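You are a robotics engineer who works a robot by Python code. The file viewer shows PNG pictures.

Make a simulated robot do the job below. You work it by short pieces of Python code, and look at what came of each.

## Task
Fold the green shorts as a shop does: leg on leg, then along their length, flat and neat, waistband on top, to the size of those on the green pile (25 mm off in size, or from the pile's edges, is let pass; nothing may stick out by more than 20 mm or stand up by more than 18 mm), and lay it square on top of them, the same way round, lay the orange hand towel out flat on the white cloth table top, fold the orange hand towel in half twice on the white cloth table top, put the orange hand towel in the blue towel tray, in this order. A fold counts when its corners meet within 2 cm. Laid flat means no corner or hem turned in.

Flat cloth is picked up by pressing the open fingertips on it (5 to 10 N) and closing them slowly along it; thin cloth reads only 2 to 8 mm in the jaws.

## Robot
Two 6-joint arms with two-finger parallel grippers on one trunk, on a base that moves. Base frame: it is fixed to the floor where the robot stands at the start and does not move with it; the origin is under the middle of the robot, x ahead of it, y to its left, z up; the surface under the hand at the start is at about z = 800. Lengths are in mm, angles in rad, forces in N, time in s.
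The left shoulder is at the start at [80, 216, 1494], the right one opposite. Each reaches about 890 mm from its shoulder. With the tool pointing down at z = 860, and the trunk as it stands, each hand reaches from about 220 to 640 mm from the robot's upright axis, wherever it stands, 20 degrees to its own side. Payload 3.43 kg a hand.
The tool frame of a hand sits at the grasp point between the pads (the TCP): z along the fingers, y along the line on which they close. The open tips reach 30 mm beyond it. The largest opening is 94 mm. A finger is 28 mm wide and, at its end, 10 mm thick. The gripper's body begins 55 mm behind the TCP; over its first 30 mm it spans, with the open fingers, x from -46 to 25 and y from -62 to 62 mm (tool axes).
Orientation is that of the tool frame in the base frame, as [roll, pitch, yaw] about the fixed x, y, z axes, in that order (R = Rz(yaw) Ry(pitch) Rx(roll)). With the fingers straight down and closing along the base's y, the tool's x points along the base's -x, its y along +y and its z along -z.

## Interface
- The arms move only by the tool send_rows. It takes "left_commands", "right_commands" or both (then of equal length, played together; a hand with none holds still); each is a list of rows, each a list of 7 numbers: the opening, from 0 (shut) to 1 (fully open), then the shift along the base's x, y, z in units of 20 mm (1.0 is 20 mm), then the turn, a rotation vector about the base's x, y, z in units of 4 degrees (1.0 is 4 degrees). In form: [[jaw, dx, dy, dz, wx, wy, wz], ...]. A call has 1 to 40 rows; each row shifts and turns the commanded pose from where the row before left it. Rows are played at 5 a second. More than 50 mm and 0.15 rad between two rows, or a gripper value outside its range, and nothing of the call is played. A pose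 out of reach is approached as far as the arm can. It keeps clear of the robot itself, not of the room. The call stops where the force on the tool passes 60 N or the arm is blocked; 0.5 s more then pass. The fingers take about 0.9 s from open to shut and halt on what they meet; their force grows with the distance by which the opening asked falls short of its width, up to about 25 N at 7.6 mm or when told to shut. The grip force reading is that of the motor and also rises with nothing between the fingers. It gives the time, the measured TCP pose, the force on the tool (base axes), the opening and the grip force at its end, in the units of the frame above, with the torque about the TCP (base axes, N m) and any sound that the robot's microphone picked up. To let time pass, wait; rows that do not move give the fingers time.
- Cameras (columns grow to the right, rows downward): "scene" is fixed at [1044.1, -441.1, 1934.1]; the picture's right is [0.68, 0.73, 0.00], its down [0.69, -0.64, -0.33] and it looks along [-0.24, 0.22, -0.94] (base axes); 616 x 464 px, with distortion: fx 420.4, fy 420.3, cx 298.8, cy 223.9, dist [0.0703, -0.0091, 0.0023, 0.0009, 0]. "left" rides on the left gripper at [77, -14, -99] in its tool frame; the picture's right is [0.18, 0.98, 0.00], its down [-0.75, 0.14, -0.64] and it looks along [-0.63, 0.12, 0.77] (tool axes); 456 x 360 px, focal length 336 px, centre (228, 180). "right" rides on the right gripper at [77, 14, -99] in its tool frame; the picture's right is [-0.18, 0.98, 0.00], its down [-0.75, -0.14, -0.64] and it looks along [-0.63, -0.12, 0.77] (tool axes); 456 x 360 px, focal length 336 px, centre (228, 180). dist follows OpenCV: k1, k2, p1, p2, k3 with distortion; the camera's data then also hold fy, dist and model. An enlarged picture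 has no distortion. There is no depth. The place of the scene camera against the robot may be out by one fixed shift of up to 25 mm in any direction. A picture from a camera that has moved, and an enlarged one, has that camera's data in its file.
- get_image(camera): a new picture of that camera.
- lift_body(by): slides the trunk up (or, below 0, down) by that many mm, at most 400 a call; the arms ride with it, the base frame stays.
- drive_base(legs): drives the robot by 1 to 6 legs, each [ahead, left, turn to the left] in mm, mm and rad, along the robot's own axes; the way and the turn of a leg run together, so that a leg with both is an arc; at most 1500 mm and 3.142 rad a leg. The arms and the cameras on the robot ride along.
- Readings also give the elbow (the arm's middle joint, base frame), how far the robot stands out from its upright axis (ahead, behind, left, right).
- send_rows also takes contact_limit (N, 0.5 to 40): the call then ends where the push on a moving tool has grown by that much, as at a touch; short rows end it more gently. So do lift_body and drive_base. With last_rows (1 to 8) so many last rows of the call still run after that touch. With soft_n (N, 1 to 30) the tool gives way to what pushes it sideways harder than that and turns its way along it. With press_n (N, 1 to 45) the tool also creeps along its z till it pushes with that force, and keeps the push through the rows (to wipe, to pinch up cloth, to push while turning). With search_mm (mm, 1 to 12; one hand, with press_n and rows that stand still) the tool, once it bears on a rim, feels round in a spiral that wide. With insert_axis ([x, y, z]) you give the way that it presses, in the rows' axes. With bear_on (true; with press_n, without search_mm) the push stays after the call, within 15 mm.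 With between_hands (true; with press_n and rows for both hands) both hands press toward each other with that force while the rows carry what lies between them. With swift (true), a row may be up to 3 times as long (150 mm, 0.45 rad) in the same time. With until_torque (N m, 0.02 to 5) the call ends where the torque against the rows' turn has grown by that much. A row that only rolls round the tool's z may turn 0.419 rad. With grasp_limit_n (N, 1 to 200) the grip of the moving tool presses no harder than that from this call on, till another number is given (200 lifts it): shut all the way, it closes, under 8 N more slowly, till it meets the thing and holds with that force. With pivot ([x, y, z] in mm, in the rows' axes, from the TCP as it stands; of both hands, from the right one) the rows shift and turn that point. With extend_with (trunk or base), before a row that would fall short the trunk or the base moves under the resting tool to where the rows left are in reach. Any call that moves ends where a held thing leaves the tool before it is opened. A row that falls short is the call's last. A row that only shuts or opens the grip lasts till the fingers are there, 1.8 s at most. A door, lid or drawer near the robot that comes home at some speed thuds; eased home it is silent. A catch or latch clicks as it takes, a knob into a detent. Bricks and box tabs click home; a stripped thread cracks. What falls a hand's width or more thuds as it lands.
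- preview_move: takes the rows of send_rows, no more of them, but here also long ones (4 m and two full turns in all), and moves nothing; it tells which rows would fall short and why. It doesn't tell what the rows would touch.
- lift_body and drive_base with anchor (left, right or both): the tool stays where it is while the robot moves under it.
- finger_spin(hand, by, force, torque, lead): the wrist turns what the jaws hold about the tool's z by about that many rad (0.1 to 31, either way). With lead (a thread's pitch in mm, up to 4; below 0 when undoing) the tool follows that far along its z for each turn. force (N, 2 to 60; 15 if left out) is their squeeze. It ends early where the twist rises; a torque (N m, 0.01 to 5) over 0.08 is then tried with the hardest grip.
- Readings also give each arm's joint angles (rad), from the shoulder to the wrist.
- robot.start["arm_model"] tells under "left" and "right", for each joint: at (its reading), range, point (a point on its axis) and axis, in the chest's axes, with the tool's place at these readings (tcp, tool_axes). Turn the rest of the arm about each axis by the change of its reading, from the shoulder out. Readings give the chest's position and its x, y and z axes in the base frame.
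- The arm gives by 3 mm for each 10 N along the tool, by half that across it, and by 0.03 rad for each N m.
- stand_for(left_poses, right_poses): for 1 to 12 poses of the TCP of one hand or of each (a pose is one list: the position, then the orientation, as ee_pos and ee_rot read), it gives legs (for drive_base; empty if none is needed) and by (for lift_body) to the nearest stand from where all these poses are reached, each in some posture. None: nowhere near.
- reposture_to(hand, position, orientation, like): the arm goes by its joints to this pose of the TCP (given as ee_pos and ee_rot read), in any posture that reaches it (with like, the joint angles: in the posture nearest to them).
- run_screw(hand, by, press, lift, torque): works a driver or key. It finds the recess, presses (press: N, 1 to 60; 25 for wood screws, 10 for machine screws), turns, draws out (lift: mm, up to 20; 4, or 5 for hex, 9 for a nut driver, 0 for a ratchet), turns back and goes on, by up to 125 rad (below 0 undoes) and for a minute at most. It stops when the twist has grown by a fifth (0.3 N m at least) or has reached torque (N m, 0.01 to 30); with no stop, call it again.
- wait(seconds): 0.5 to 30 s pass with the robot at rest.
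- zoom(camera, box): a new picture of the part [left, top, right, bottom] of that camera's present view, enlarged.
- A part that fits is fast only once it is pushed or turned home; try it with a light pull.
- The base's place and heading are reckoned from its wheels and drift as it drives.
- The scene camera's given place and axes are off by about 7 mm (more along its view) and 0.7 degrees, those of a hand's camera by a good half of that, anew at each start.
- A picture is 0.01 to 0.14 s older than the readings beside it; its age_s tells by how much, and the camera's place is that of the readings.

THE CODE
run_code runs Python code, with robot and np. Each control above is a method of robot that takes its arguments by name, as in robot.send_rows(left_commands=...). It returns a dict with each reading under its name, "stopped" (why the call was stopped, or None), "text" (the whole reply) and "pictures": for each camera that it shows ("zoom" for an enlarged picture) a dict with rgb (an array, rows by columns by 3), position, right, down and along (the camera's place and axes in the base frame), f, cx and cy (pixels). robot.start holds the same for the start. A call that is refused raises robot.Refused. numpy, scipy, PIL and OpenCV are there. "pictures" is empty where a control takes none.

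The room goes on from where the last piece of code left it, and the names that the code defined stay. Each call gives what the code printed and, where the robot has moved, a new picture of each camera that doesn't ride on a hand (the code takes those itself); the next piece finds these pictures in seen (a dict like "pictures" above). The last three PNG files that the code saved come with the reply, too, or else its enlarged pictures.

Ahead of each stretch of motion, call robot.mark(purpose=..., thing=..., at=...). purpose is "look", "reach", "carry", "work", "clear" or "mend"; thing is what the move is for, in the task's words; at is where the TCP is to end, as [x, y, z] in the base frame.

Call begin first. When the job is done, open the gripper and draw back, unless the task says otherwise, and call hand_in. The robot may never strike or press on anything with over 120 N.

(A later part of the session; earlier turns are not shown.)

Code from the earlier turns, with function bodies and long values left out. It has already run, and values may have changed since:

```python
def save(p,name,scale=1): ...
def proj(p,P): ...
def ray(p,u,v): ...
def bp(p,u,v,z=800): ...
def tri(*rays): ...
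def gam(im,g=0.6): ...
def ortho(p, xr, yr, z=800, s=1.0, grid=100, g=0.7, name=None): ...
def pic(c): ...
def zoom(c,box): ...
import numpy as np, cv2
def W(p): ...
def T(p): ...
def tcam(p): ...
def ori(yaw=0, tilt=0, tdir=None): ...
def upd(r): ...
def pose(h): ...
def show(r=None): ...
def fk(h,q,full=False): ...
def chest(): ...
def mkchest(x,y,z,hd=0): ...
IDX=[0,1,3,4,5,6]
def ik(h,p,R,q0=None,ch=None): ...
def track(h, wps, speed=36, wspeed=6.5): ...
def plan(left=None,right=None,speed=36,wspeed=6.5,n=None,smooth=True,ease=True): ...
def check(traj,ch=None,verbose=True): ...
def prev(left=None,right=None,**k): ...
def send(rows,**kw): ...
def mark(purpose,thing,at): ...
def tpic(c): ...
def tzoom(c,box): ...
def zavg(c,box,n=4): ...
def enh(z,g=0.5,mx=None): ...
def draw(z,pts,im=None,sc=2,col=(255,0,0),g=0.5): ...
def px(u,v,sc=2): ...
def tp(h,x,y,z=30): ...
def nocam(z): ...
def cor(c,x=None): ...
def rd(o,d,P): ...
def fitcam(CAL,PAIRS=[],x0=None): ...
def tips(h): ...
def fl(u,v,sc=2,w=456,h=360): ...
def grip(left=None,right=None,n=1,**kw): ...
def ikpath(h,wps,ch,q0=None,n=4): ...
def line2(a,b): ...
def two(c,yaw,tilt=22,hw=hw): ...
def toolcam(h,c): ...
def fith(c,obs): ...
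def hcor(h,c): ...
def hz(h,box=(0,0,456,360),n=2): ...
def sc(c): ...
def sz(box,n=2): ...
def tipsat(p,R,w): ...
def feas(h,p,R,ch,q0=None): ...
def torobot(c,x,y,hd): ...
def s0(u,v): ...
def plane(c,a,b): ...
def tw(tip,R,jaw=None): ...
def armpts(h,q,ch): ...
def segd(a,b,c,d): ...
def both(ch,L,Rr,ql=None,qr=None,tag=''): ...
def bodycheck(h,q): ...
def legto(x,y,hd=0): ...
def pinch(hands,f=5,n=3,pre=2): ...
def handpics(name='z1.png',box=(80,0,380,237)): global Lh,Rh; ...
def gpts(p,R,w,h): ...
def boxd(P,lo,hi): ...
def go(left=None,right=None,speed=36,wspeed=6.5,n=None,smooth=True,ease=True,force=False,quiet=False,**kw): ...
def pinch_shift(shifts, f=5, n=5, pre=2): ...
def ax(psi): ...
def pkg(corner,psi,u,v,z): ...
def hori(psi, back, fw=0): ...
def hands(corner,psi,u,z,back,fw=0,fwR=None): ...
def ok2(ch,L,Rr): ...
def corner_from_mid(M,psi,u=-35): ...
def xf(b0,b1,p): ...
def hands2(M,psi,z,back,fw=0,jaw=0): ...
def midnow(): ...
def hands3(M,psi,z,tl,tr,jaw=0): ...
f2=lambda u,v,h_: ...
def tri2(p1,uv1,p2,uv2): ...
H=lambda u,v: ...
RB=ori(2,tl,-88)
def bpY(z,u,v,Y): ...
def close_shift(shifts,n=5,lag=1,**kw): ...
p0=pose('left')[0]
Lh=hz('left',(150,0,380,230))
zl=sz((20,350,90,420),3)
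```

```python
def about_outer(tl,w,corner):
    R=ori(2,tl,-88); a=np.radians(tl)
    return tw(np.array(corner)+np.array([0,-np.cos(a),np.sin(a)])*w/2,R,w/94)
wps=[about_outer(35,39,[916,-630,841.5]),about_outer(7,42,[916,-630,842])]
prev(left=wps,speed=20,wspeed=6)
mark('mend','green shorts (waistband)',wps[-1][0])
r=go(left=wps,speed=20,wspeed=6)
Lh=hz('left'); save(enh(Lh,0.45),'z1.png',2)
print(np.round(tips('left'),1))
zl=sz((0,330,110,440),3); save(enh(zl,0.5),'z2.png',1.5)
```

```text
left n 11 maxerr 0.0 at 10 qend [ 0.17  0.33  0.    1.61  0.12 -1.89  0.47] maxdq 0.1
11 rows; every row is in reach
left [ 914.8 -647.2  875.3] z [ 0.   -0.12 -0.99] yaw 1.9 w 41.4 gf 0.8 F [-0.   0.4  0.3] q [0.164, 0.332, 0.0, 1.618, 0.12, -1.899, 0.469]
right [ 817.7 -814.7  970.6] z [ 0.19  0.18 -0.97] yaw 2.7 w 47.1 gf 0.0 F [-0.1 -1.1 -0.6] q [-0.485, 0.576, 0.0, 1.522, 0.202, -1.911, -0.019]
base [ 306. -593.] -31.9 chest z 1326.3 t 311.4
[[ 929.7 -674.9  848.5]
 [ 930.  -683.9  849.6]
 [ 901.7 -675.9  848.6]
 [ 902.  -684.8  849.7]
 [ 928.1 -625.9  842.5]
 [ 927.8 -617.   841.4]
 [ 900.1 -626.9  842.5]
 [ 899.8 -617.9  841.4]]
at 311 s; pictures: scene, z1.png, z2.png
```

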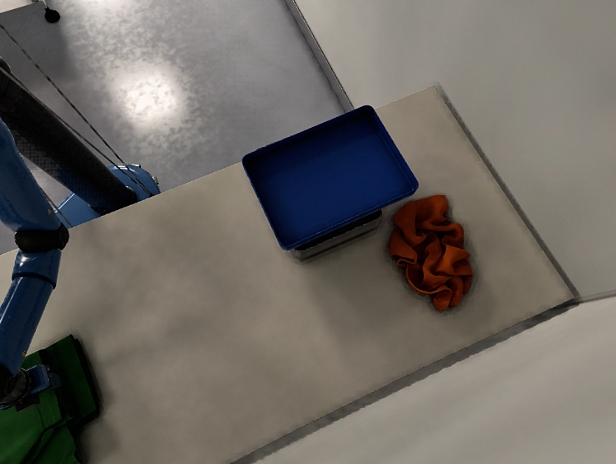

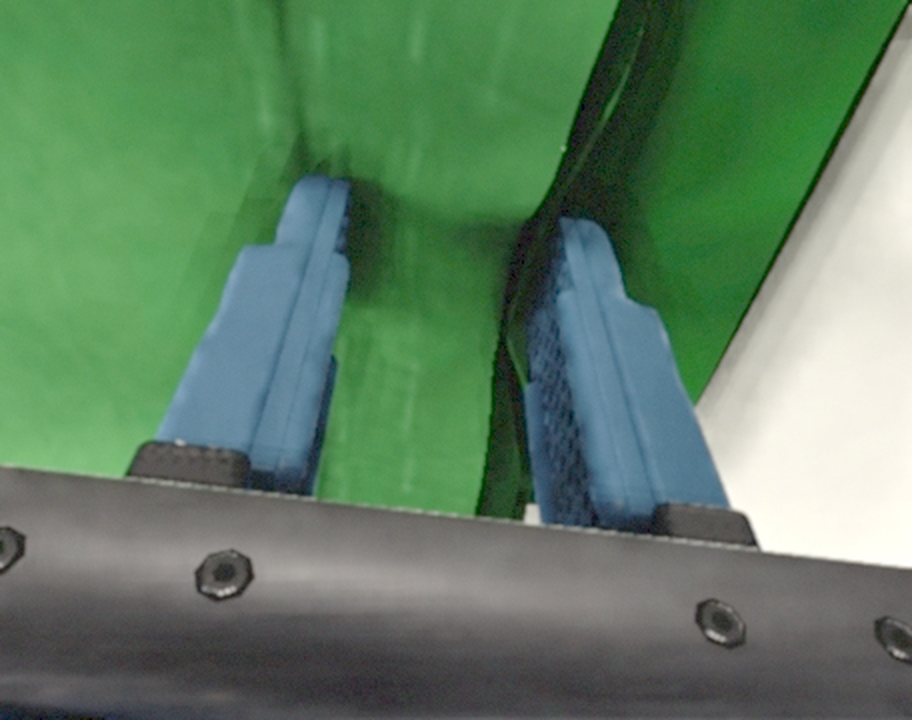

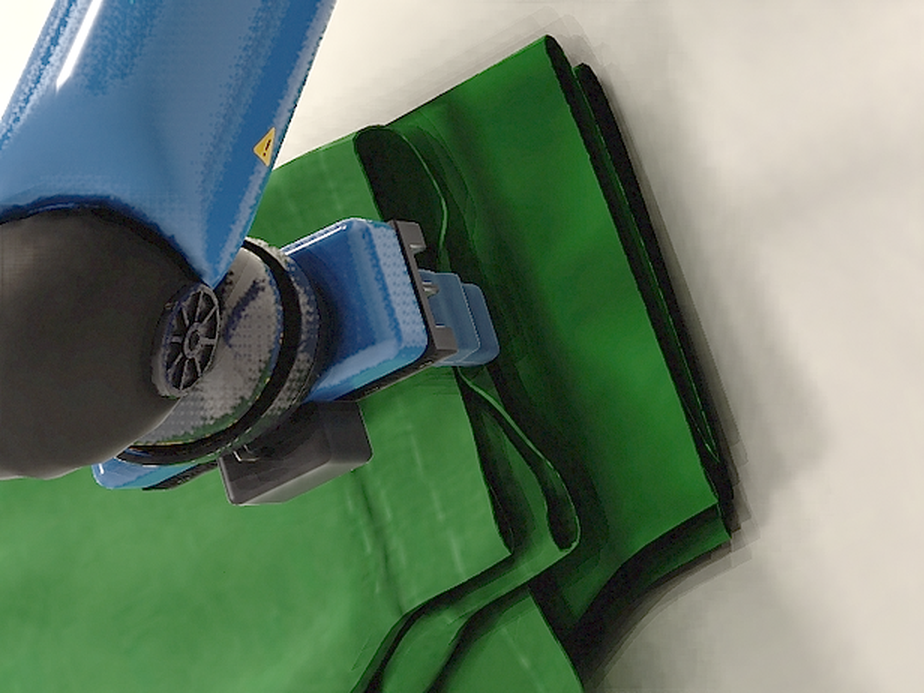

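```python
p0,R0_=pose('left')
mark('work','green shorts (waistband)',p0+np.array([0,-3,-2]))
r=go(left=[(p0+np.array([0,0,-2.5]),R0_,None)],n=2,quiet=True)
r=close_shift({'left':[0,-4,1.5]},n=5,lag=1)
Lh=hz('left'); save(enh(Lh,0.45),'z1.png',2)
zl=sz((0,330,110,440),3); save(enh(zl,0.5),'z2.png',1.5)
```

```text
left [ 914.9 -652.6  875.1] z [ 0.01 -0.12 -0.99] yaw 1.7 w 8.8 gf 20.2 F [-0.7 -0.1  3.1] q [0.154, 0.335, 0.0, 1.614, 0.117, -1.892, 0.476]
right [ 817.6 -814.7  970.7] z [ 0.19  0.18 -0.97] yaw 2.7 w 47.1 gf 0.1 F [-0.7  0.5  0.7] q [-0.485, 0.576, 0.0, 1.522, 0.202, -1.911, -0.019]
base [ 306. -593.] -31.9 chest z 1326.3 t 315.2
at 315 s; pictures: scene, z1.png, z2.png
```

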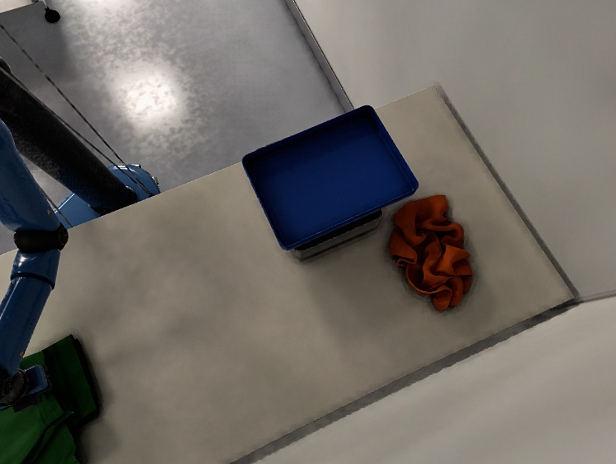

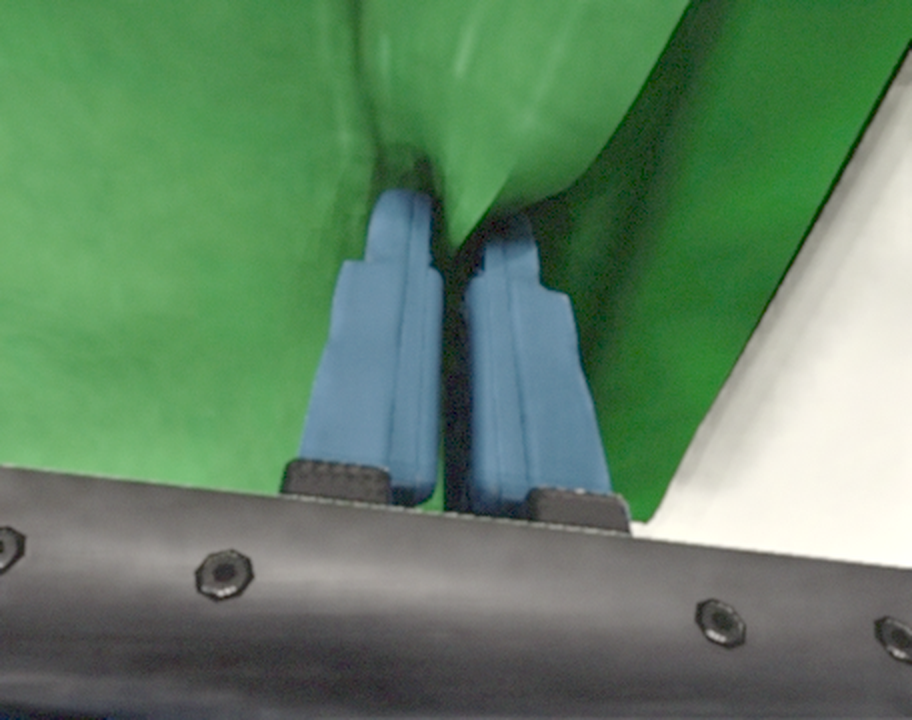

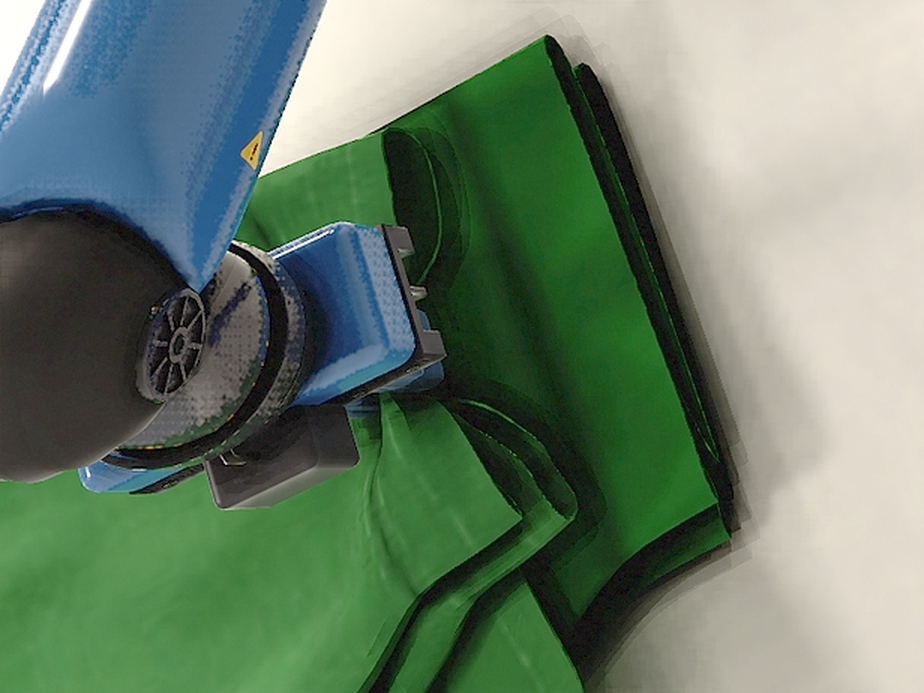

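```python
wps=[tw([914,-640,853],ori(3,18,-87),0),tw([912,-610,850],ori(3,40,-87),0)]
prev(left=wps,speed=14,wspeed=5)
mark('work','green shorts (waistband)',wps[-1][0])
r=go(left=wps,speed=14,wspeed=5)
Lh=hz('left'); Rh=hz('right')
save(np.hstack([enh(Lh,0.5),enh(Rh,0.5)]),'z1.png',1.5)
zl=sz((0,300,164,464)); save(enh(zl,0.55),'z2.png',1.5)
ortho(dict(zl,rgb=enh(zl,0.55)),(780,1150),(-850,-500),838,2.0,grid=50,g=1,name='o.png')
```

```text
left n 9 maxerr 0.0 at 6 qend [ 0.53  0.18  0.    1.67  0.71 -1.73  0.25] maxdq 0.08
9 rows; every row is in reach
left [ 910.7 -590.4  872.8] z [ 0.03 -0.64 -0.77] yaw 3.3 w 8.2 gf 19.2 F [-0.1  0.1  0.2] q [0.525, 0.178, 0.0, 1.681, 0.7, -1.74, 0.255]
right [ 817.7 -814.8  970.6] z [ 0.19  0.18 -0.97] yaw 2.7 w 47.1 gf 0.0 F [-0.3 -0.2  0.3] q [-0.485, 0.576, 0.0, 1.522, 0.202, -1.911, -0.019]
base [ 306. -593.] -31.9 chest z 1326.3 t 317.9
at 318 s; pictures: scene, z1.png, z2.png, o.png
```

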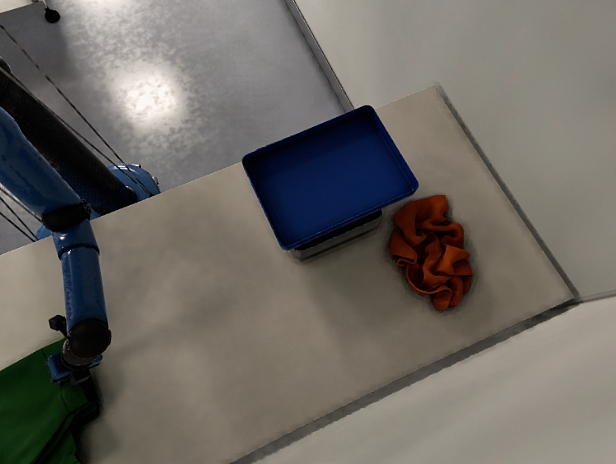

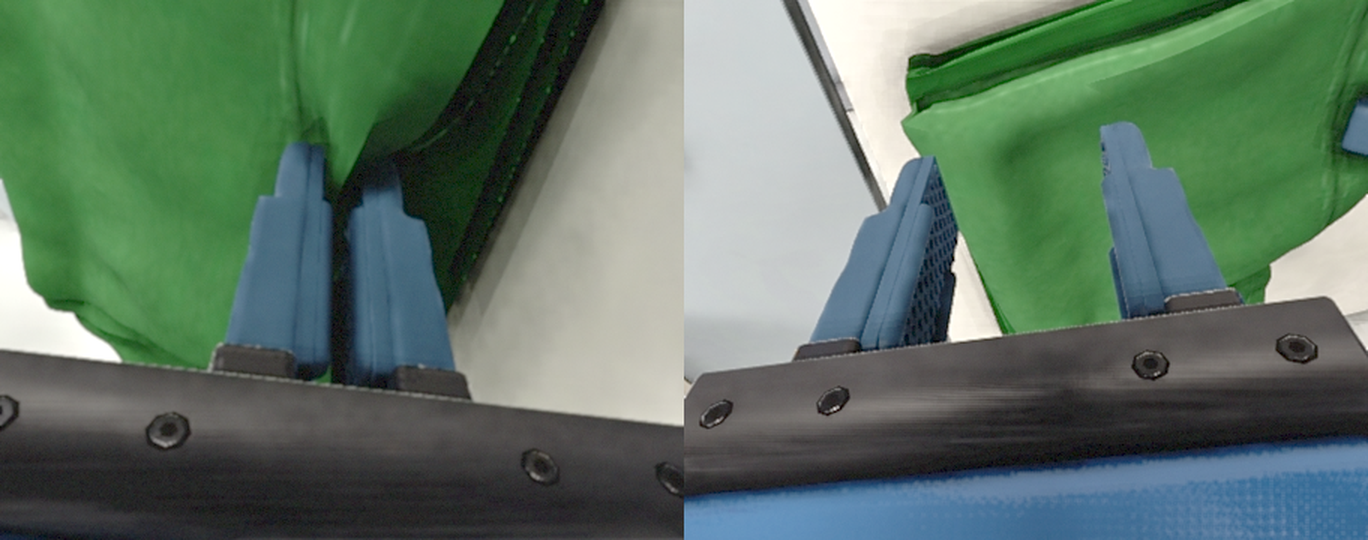

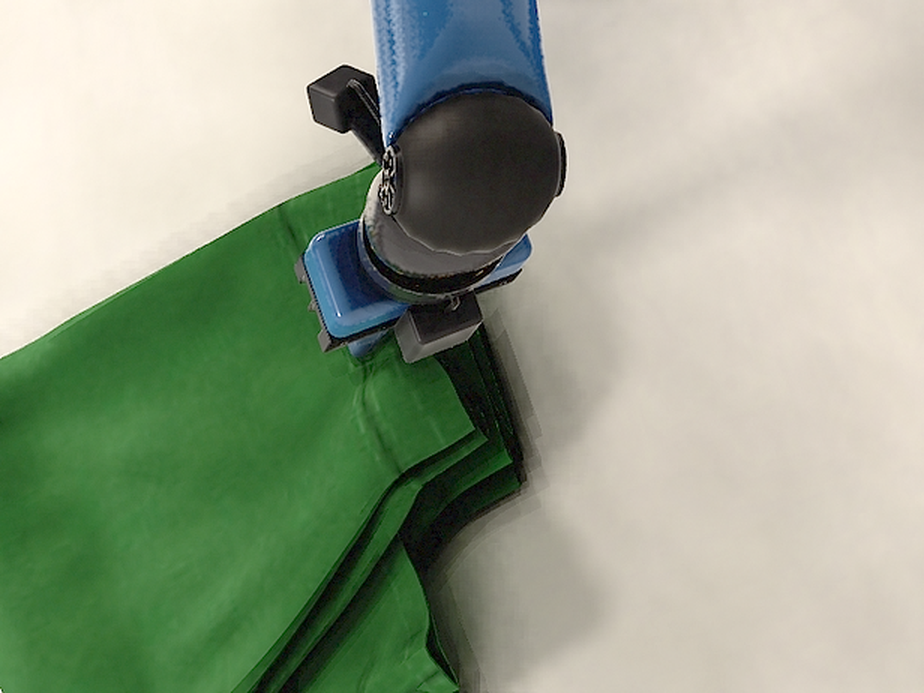

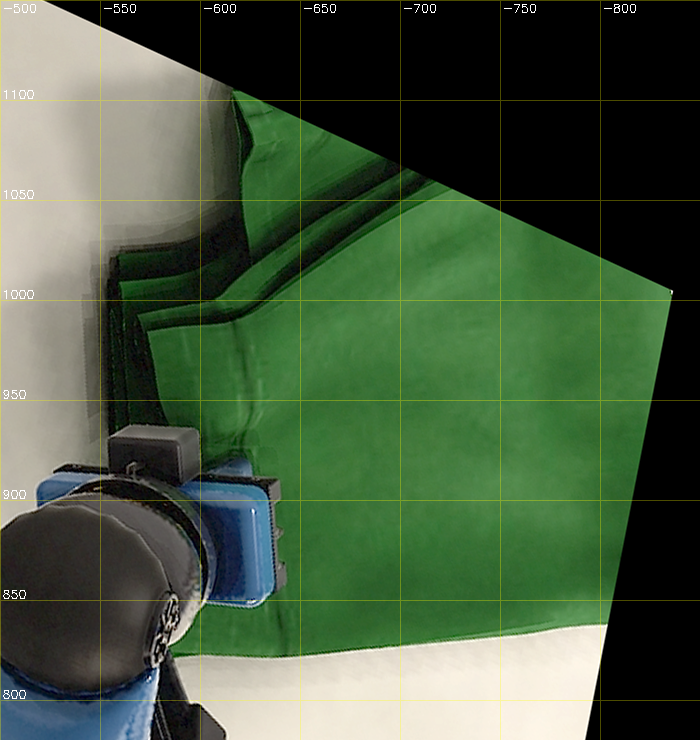

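```python
p0,R0_=pose('left')
w3=tw([910,-572,858],ori(3,42,-87),0.33)
w4=tw([880,-520,905],ori(3,35,-87),0.45)
mark('clear','green shorts',w4[0])
r=grip(left=0.3,n=1)
r=go(left=[w3,w4],speed=20)
Lh=hz('left'); Rh=hz('right')
save(np.hstack([enh(Lh,0.5),enh(Rh,0.5)]),'z1.png',1.5)
zl=sz((0,300,164,464)); save(enh(zl,0.55),'z2.png',1.5)
ortho(dict(zl,rgb=enh(zl,0.55)),(780,1150),(-850,-500),838,2.0,grid=50,g=1,name='o.png')
```

```text
left [ 909.2 -589.   871.9] z [ 0.03 -0.64 -0.77] yaw 3.3 w 28.3 gf 0.1 F [ 0.6  1.  -1.3] q [0.527, 0.178, 0.0, 1.681, 0.7, -1.742, 0.253]
right [ 817.7 -814.6  970.7] z [ 0.19  0.18 -0.97] yaw 2.7 w 47.1 gf 0.1 F [-0.  -0.2  0.3] q [-0.485, 0.576, 0.0, 1.522, 0.202, -1.911, -0.019]
base [ 306. -593.] -31.9 chest z 1326.3 t 318.6
left n 8 maxerr 6.0 at 8 qend [ 0.71  0.15  0.    1.92  0.69 -2.01  0.23] maxdq 0.05
Traceback (most recent call last):
  File "code140", line 6, in <module>
    r=go(left=[w3,w4],speed=20)
  File "code73", line 7, in go
    check(traj); raise RuntimeError('nothing moved: '+t[:700])
                 ^^^^^^^^^^^^^^^^^^^^^^^^^^^^^^^^^^^^^^^^^^^^^
RuntimeError: nothing moved: left hand would fall short: row 8 (row 8: joint 5 at its end (1 is at the shoulder); short by 8.0 mm and 0.017 rad; the last pose is in reach with the trunk moved by 50.0 mm; with extend_with the robot looks for a place from which the rows are in reach)
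at 319 s; pictures: scene
```

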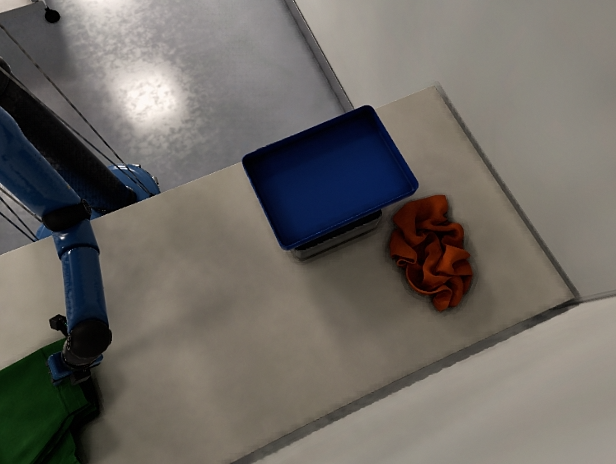

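```python
w4=tw([925,-490,885],ori(3,48,-80),0.45)
mark('clear','green shorts',w4[0])
r=go(left=[w3,w4],speed=22)
Lh=hz('left'); Rh=hz('right')
save(np.hstack([enh(Lh,0.5),enh(Rh,0.5)]),'z1.png',1.5)
zl=sz((0,300,164,464)); save(enh(zl,0.55),'z2.png',1.5)
ortho(dict(zl,rgb=enh(zl,0.55)),(780,1150),(-850,-500),838,2.0,grid=50,g=1,name='o.png')
```

```text
left [ 923.4 -469.1  903.8] z [ 0.13 -0.73 -0.67] yaw -0.9 w 42.1 gf 0.0 F [0.2 0.2 0.3] q [0.859, 0.215, 0.0, 1.665, 0.885, -1.864, 0.03]
right [ 817.7 -814.8  970.6] z [ 0.19  0.18 -0.97] yaw 2.7 w 47.1 gf 0.0 F [-0.5  0.3  0. ] q [-0.485, 0.576, 0.0, 1.522, 0.202, -1.911, -0.019]
base [ 306. -593.] -31.9 chest z 1326.3 t 320.7
at 321 s; pictures: scene, z1.png, z2.png, o.png
```

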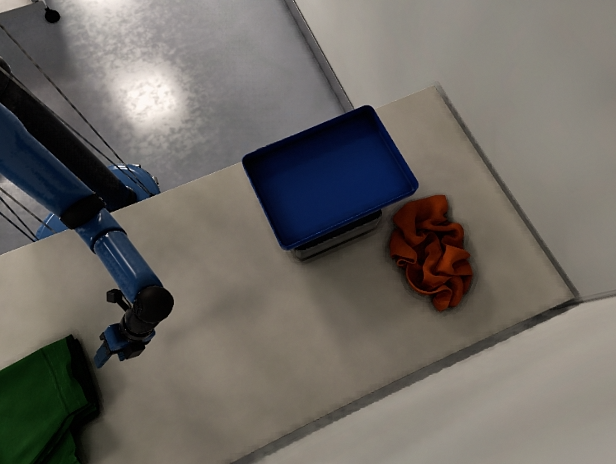

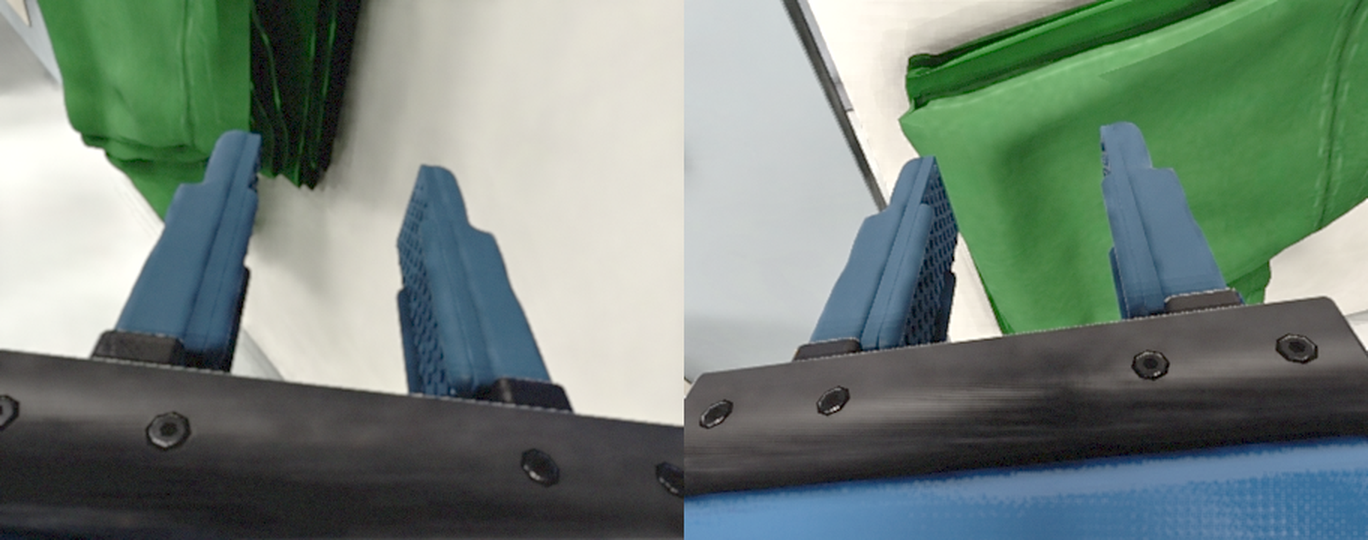

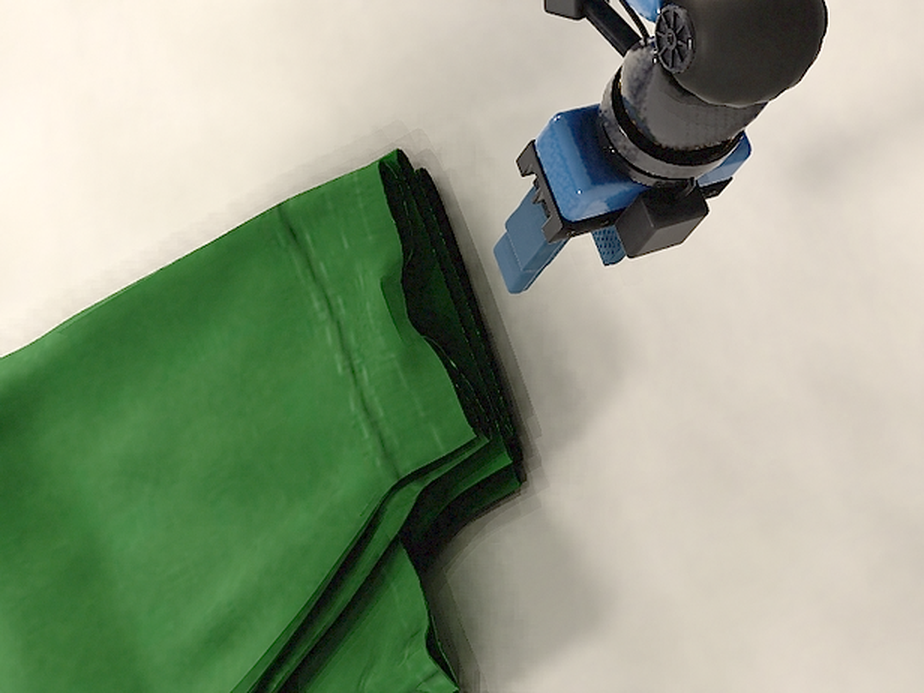

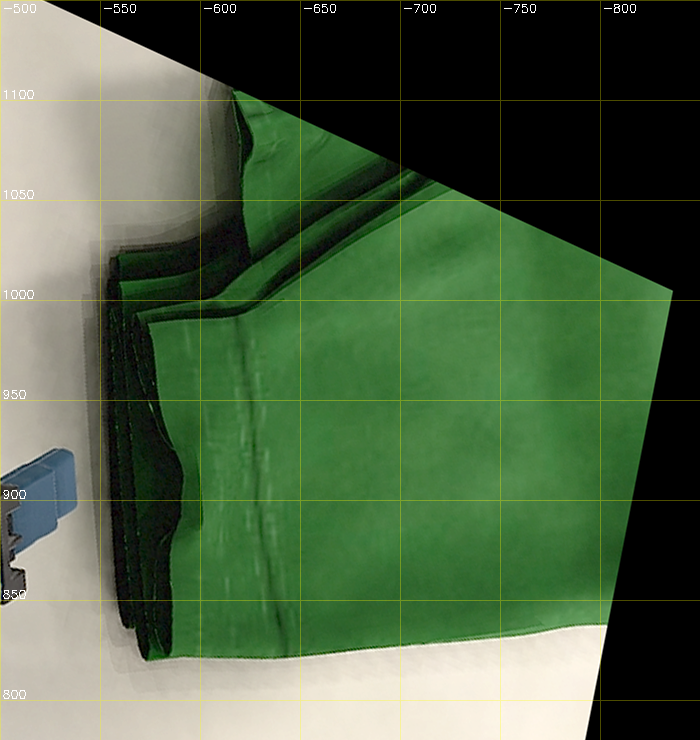

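```python
La=hz('left',(20,0,260,190),3); save(enh(La,0.45),'z1.png',2)
Ra=hz('right',(120,0,330,170),3); save(enh(Ra,0.45),'z3.png',2)
zl=sz((20,325,120,425),3); save(enh(zl,0.45),'z2.png',2)
print(La['rgb'].shape,Ra['rgb'].shape,zl['rgb'].shape)
```

```text
(360, 456, 3) (360, 456, 3) (462, 616, 3)
at 321 s; pictures: z1.png, z3.png, z2.png
```

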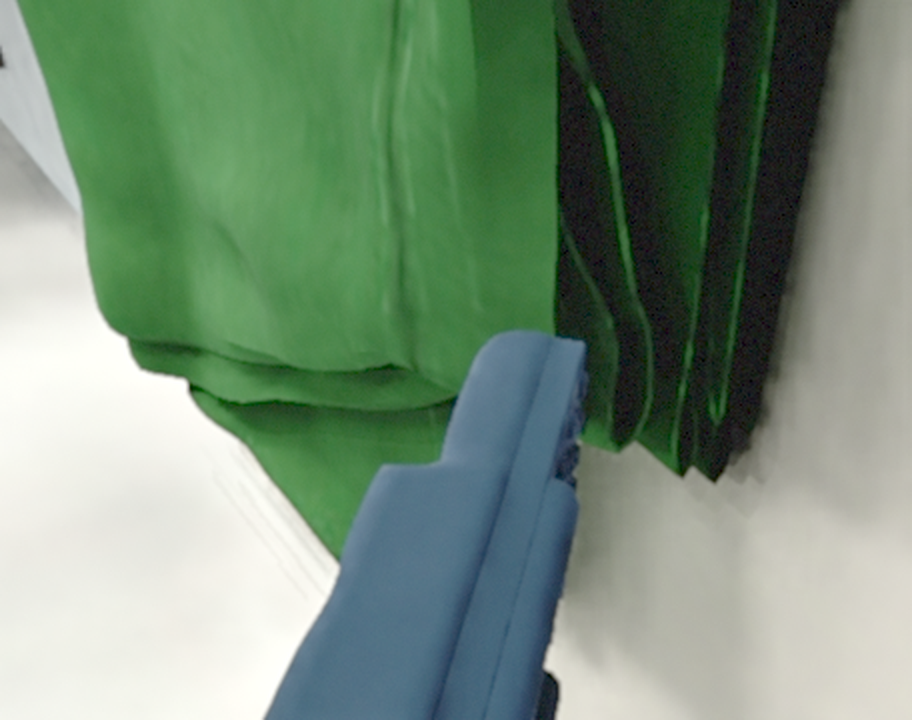

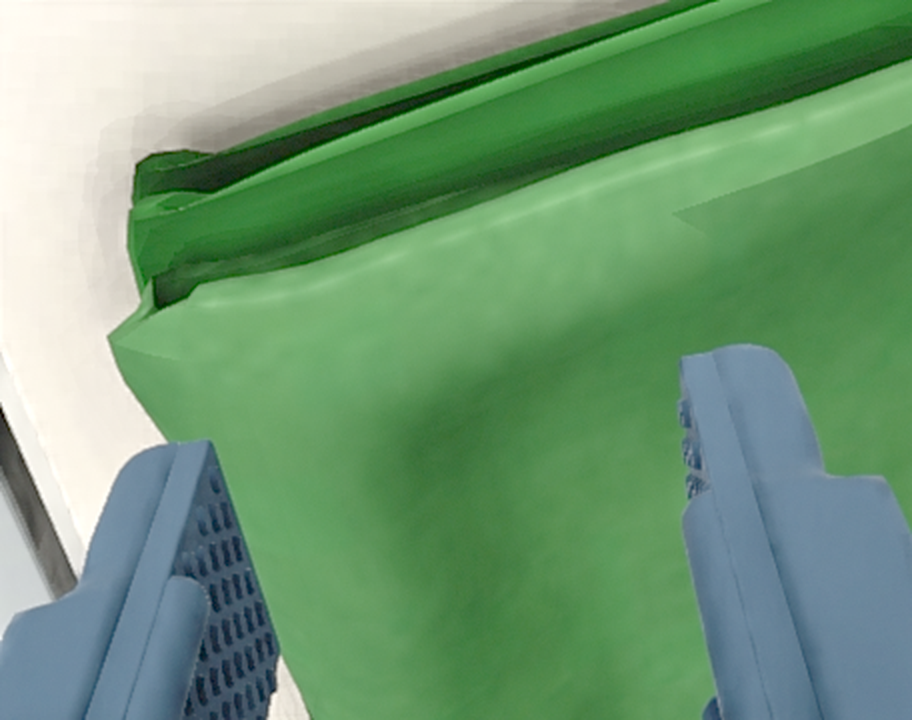

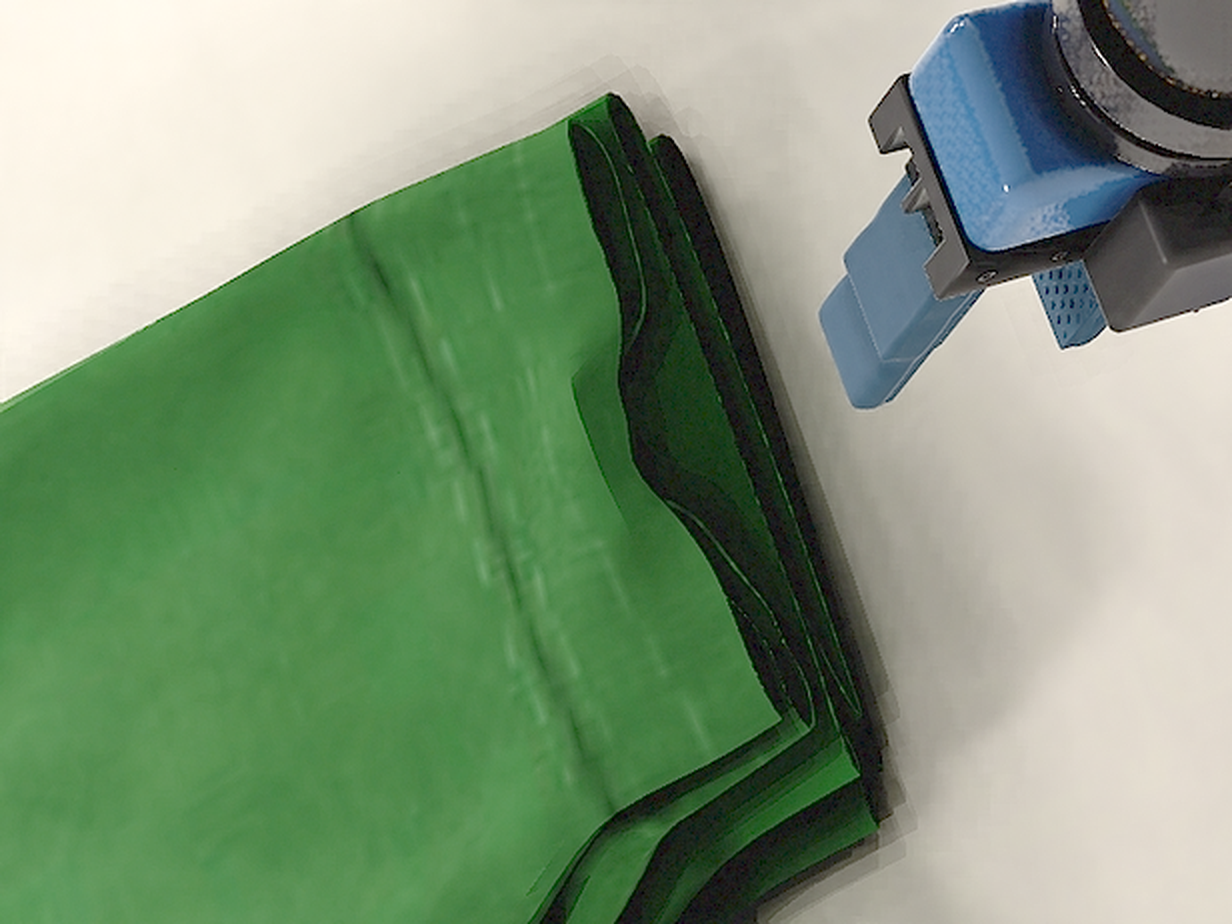

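```python
def curve_tri(p1,pts1,p2,pts2):
    # for each point of view 1, the best match along the polyline of view 2
    P2=np.array(pts2,float); s=np.linspace(0,len(P2)-1,120); Q=np.stack([np.interp(s,range(len(P2)),P2[:,i]) for i in (0,1)],1)
    for a in pts1:
        res=[tri2(p1,H(*a),p2,H(*b)) for b in Q]; k=int(np.argmin([x[1] for x in res])); print(a,res[k],Q[k].round())
L1s=[(570,125),(590,220),(620,300),(620,390),(635,465),(690,530),(730,600),(780,715)]
curve_tri(La,[(555,5),(556,100),(557,200),(555,320)],zl,L1s)
print('L4'); curve_tri(La,[(560,25),(600,100),(625,250),(650,350),(635,440)],zl,[(640,470),(675,505),(730,565),(780,625),(808,690),(812,725)])
print('fold silhouette, left cam')
for Y in (-795,-815): print(Y,[bpY(La,u/2,v/2,Y) for u,v in ((20,0),(60,130),(85,230),(100,310))])
def bpX(z,u,v,X):
    a=bp(z,u,v,900.); b=bp(z,u,v,800.); t=(X-a[0])/(b[0]-a[0]); return (a+t*(b-a)).round(1)
print('right cam near side'); 
for X in (836,842): print(X,[bpX(Ra,u/2,v/2,X) for u,v in ((140,160),(135,205),(150,285),(110,340),(200,300),(300,300),(600,180))])
print(Ra['position'],La['position'])
```

```text
(555, 5) (array([ 918.3, -586.3,  846.2]), 0.1) [641. 473.]
(556, 100) (array([ 929.9, -580.5,  849.1]), 0.2) [671. 507.]
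(557, 200) (array([ 942.8, -574.9,  852.2]), 0.1) [699. 546.]
(555, 320) (array([ 960.7, -569.7,  855.3]), 0.2) [733. 607.]
L4
(560, 25) (array([ 920.8, -585. ,  845.9]), 0.2) [650. 480.]
(600, 100) (array([ 931.7, -581.8,  839.9]), 0.0) [685. 516.]
(625, 250) (array([ 953.2, -572.6,  839.6]), 0.0) [743. 581.]
(650, 350) (array([ 971.6, -568.2,  835.4]), 0.1) [788. 643.]
(635, 440) (array([ 989.1, -565.9,  838.6]), 0.1) [810. 707.]
fold silhouette, left cam
-795 [array([ 996.6, -795. ,  865.6]), array([1031.1, -795. ,  863.8]), array([1061.3, -795. ,  863.8]), array([1087.9, -795. ,  865.1])]
-815 [array([1004.9, -815. ,  860.4]), array([1041.2, -815. ,  858.5]), array([1073. , -815. ,  858.5]), array([1101. , -815. ,  859.9])]
right cam near side
836 [array([ 836. , -840.4,  822.2]), array([ 836. , -842. ,  836.6]), array([ 836. , -841.1,  861.1]), array([ 836. , -847.6,  873.1]), array([ 836. , -834.1,  868.3]), array([ 836. , -820. ,  874.5]), array([ 836. , -772.5,  862. ])]
842 [array([ 842. , -841.6,  809.5]), array([ 842. , -843.3,  824.7]), array([ 842. , -842.3,  850.5]), array([ 842. , -849.2,  863.1]), array([ 842. , -835. ,  858.1]), array([ 842. , -820.1,  864.7]), array([ 842. , -770.1,  851.5])]
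[ 724.7676103  -817.77131003 1057.67266434] [ 839.70784934 -416.33250159  963.8547308 ]
at 321 s; pictures: none, as the robot has not moved
```

```python
RP=ori(93,0)
hov=tw([893,-827,895],RP,0.8); dn=tw([893,-827,843],RP,0.8)
for w in (hov,dn):
    e,q=feas('right',w[0],w[1],chest(),[-0.5,0.8,0,0.8,0,-1.6,-1.5]); print(round(e,1),q[IDX].round(2))
mark('reach','green shorts (cross fold)',hov[0])
r=go(right=[hov],speed=30,wspeed=12)
Rb=hz('right',n=3); save(enh(Rb,0.45),'z3.png',2)
```

```text
0.0 [-0.53  0.94  0.7  -0.   -1.64 -1.65]
0.0 [-0.53  1.02  0.38 -0.   -1.4  -1.65]
Traceback (most recent call last):
  File "code144", line 6, in <module>
    r=go(right=[hov],speed=30,wspeed=12)
  File "code73", line 8, in go
    r=send(rows,**kw)
Refused: row 2 steps farther than a row can; nothing moved
at 321 s; pictures: scene
```

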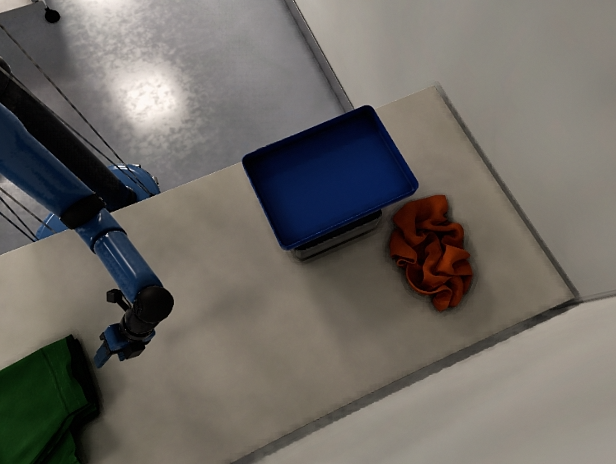

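```python
r=go(right=[hov],speed=30,wspeed=7)
Rb=hz('right',n=3); save(enh(Rb,0.45),'z3.png',2)
```

```text
left [ 923.3 -469.3  903.8] z [ 0.13 -0.73 -0.67] yaw -0.8 w 42.1 gf 0.1 F [0.1 0.1 0.5] q [0.859, 0.215, 0.0, 1.665, 0.883, -1.864, 0.03]
right [ 893.4 -825.8  925.9] z [ 0.    0.01 -1.  ] yaw 93.1 w 74.6 gf 0.0 F [ 0.3 -0.6 -0.5] q [-0.534, 0.946, 0.0, 0.702, 0.005, -1.644, -1.649]
base [ 306. -593.] -31.9 chest z 1326.3 t 324.6
at 325 s; pictures: scene, z3.png
```

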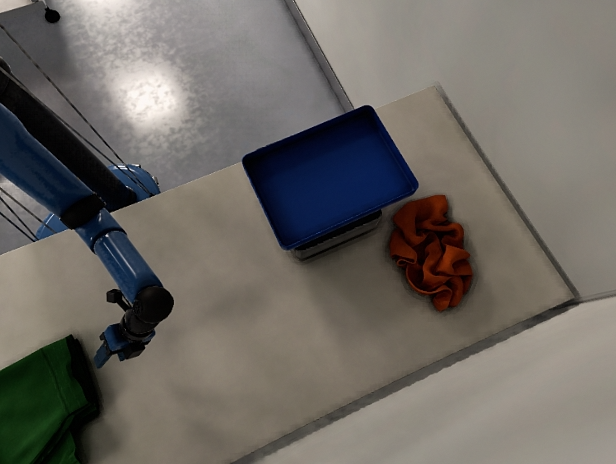

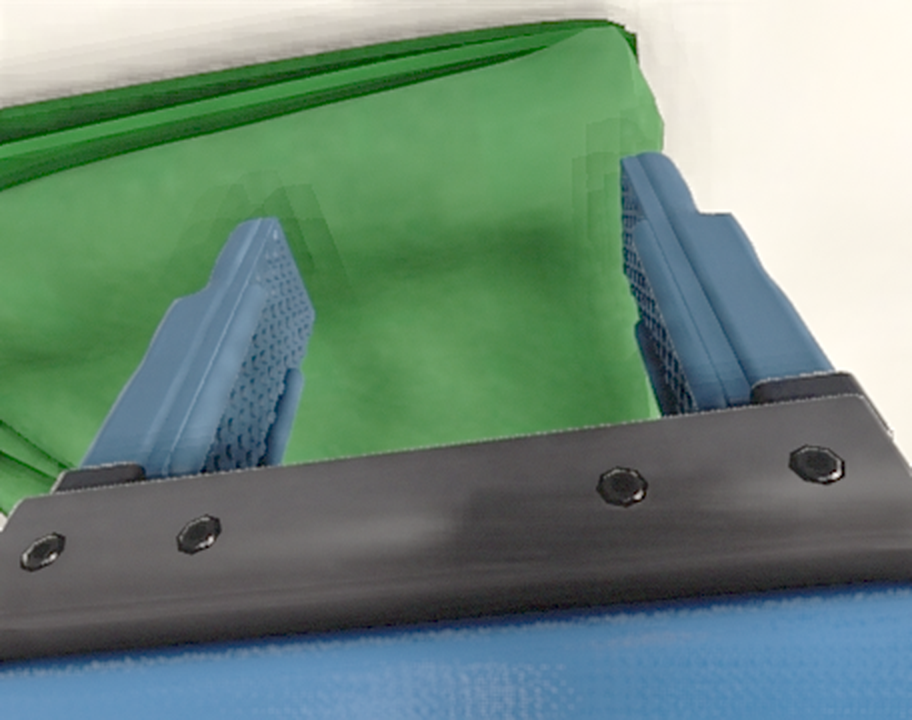

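```python
print(tri2(Ra,H(110,340),Rb,H(615,27)))
print(tri2(Ra,H(200,295),Rb,H(660,120)))
print('pile low edge',[bp(Rb,u/2,v/2,806).round() for u,v in ((0,108),(300,55),(590,18))])
print('pile top edge',[bp(Rb,u/2,v/2,822).round() for u,v in ((0,148),(300,80),(540,33))])
for h_ in (838,845): print('our edge',[bp(Rb,u/2,v/2,h_).round() for u,v in ((0,190),(200,130),(400,85),(550,50),(615,27))])
for h_ in (845,855): print('Ra outer',[bp(Ra,u/2,v/2,h_).round() for u,v in ((110,340),(165,440),(310,715))])
a=draw(dict(Rb,rgb=enh(Rb,0.5)),tipsat(dn[0]+np.array([0,0,12]),RP,75)); save(np.array(a),'z1.png',1)
```

```text
(array([ 851.8, -851.4,  847.3]), 0.8)
(array([ 841.6, -832.9,  859.7]), 4.2)
pile low edge [array([1045., -842.,  806.]), array([ 942., -845.,  806.]), array([ 852., -843.,  806.])]
pile top edge [array([1041., -834.,  822.]), array([ 940., -842.,  822.]), array([ 869., -845.,  822.])]
our edge [array([1037., -827.,  838.]), array([ 969., -837.,  838.]), array([ 909., -841.,  838.]), array([ 867., -845.,  838.]), array([ 850., -849.,  838.])]
our edge [array([1031., -829.,  845.]), array([ 966., -839.,  845.]), array([ 908., -844.,  845.]), array([ 868., -847.,  845.]), array([ 852., -850.,  845.])]
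Ra outer [array([ 853., -852.,  845.]), array([ 874., -849.,  845.]), array([ 952., -841.,  845.])]
Ra outer [array([ 847., -851.,  855.]), array([ 867., -848.,  855.]), array([ 941., -840.,  855.])]
at 325 s; pictures: z1.png
```

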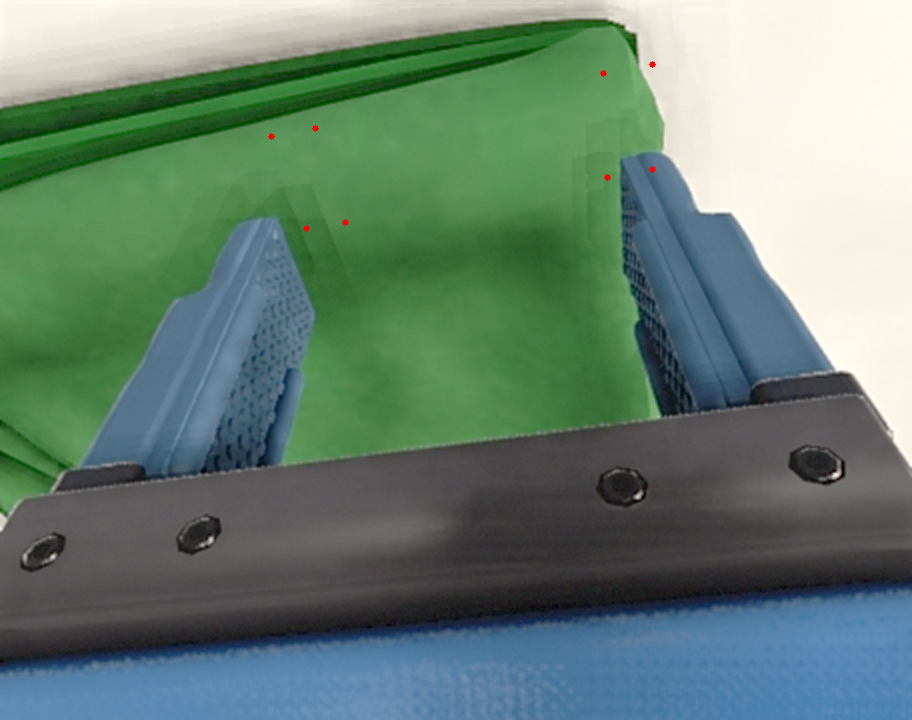

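```python
dn=tw([899,-827,840],RP,0.8)
mark('work','green shorts (smooth the fold)',dn[0])
r=go(right=[tw([899,-827,868],RP,0.8)],speed=20,quiet=True)
r=go(right=[dn],speed=8,contact_limit=12)
Rc=hz('right',n=2); save(enh(Rc,0.45),'z1.png',1.5)
r=go(right=[hov],speed=24)
Rb2=hz('right',n=3); save(enh(Rb2,0.45),'z3.png',2)
La2=hz('left',(20,0,260,190),3); save(enh(La2,0.45),'z2.png',1.5)
```

```text
left [ 922.2 -470.2  904.4] z [ 0.13 -0.73 -0.67] yaw -0.8 w 42.1 gf 0.0 F [-1.  -0.4  0. ] q [0.859, 0.215, 0.0, 1.662, 0.883, -1.862, 0.028]
right [ 895.9 -825.3  873.7] z [ 0.01 -0.   -1.  ] yaw 93.0 w 74.5 gf 0.1 F [ 2.4 -1.1  5.7] q [-0.534, 1.059, 0.0, 0.3, 0.0, -1.346, -1.648]
base [ 306. -593.] -31.9 chest z 1326.3 t 327.1
left [ 922.2 -469.7  904.5] z [ 0.13 -0.73 -0.67] yaw -0.8 w 42.1 gf 0.0 F [ 0.9  0.  -0.3] q [0.859, 0.215, 0.0, 1.663, 0.883, -1.862, 0.028]
right [ 895.2 -828.9  921.1] z [-0.01 -0.   -1.  ] yaw 92.9 w 74.6 gf 0.0 F [-0.2  0.2  0. ] q [-0.531, 0.969, 0.0, 0.639, 0.0, -1.62, -1.651]
base [ 306. -593.] -31.9 chest z 1326.3 t 328.4
at 328 s; pictures: scene, z1.png, z3.png, z2.png
```

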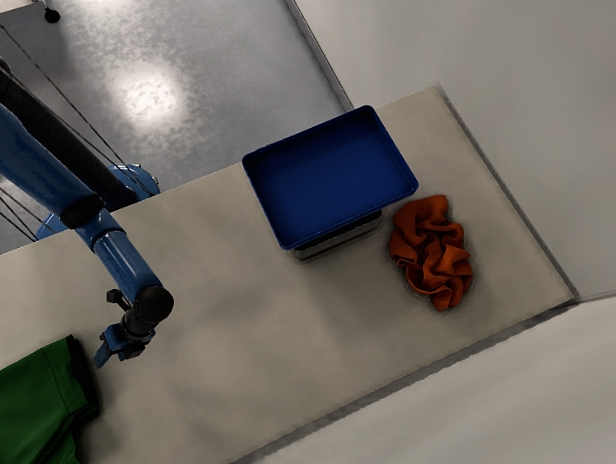

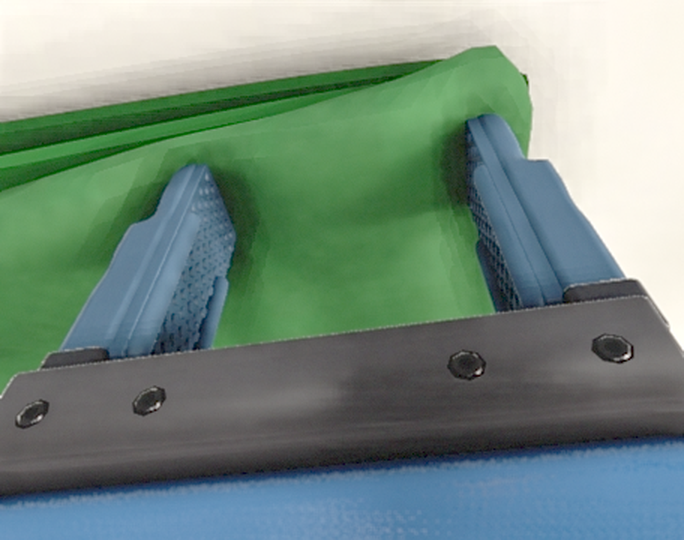

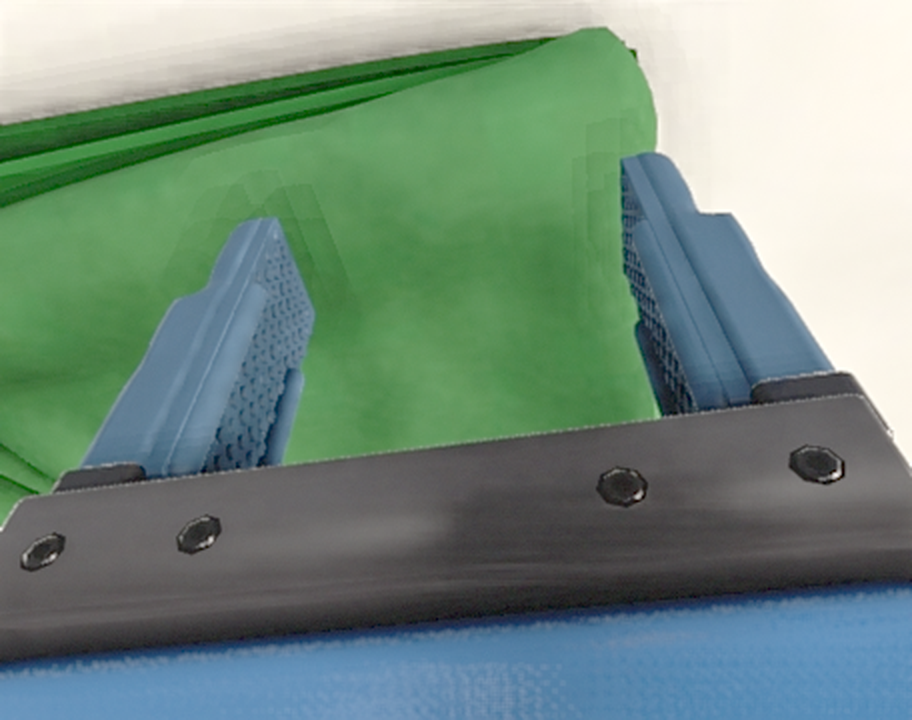

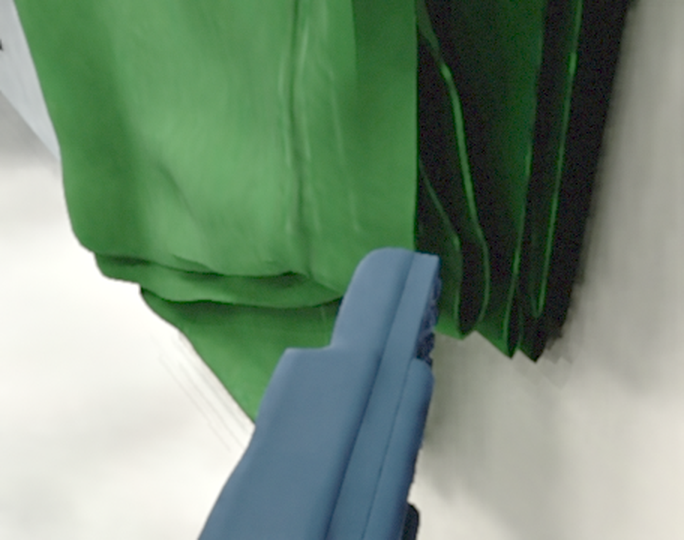

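```python
RPL=ori(93,4,-87)
hovL=tw([1027,-817,872],RPL,0.85); dnL=tw([1027,-817,839],RPL,0.85)
sideR=tw([775,-800,858],ori(0,32),0.9)
ch=mkchest(306,-593,1276,-31.9)
for w in (hovL,dnL):
    e,q=feas('left',w[0],w[1],ch,[0,0.9,0,0.6,0,-1.5,2.2]); print(round(e,1),q[IDX].round(2))
e,q=feas('right',sideR[0],sideR[1],ch); print(round(e,1),q[IDX].round(2))
up=np.array([0,0,50.])
WLs=[tw([975,-640,935],ori(45,22,-60),0.6),(hovL[0]+up,RPL,0.85)]
WRs=[tw([850,-815,915],ori(55,12,0),0.85),(sideR[0]+up,sideR[1],0.9)]
prev(left=WLs,right=WRs,speed=32,wspeed=7)
```

```text
0.0 [-0.02  0.98  0.71  0.06 -1.65  2.2 ]
0.0 [-0.02  0.99  0.58  0.06 -1.53  2.2 ]
0.0 [-0.6   0.18  1.94 -0.02 -1.55  0.04]
left n 17 maxerr 0.0 at 8 qend [-0.02  1.01  0.    0.65  0.06 -1.62  2.21] maxdq 0.19
right n 17 maxerr 0.0 at 12 qend [-0.58  0.18  0.    1.93 -0.01 -1.55  0.02] maxdq 0.13
17 rows; every row is in reach
at 328 s; pictures: scene
```

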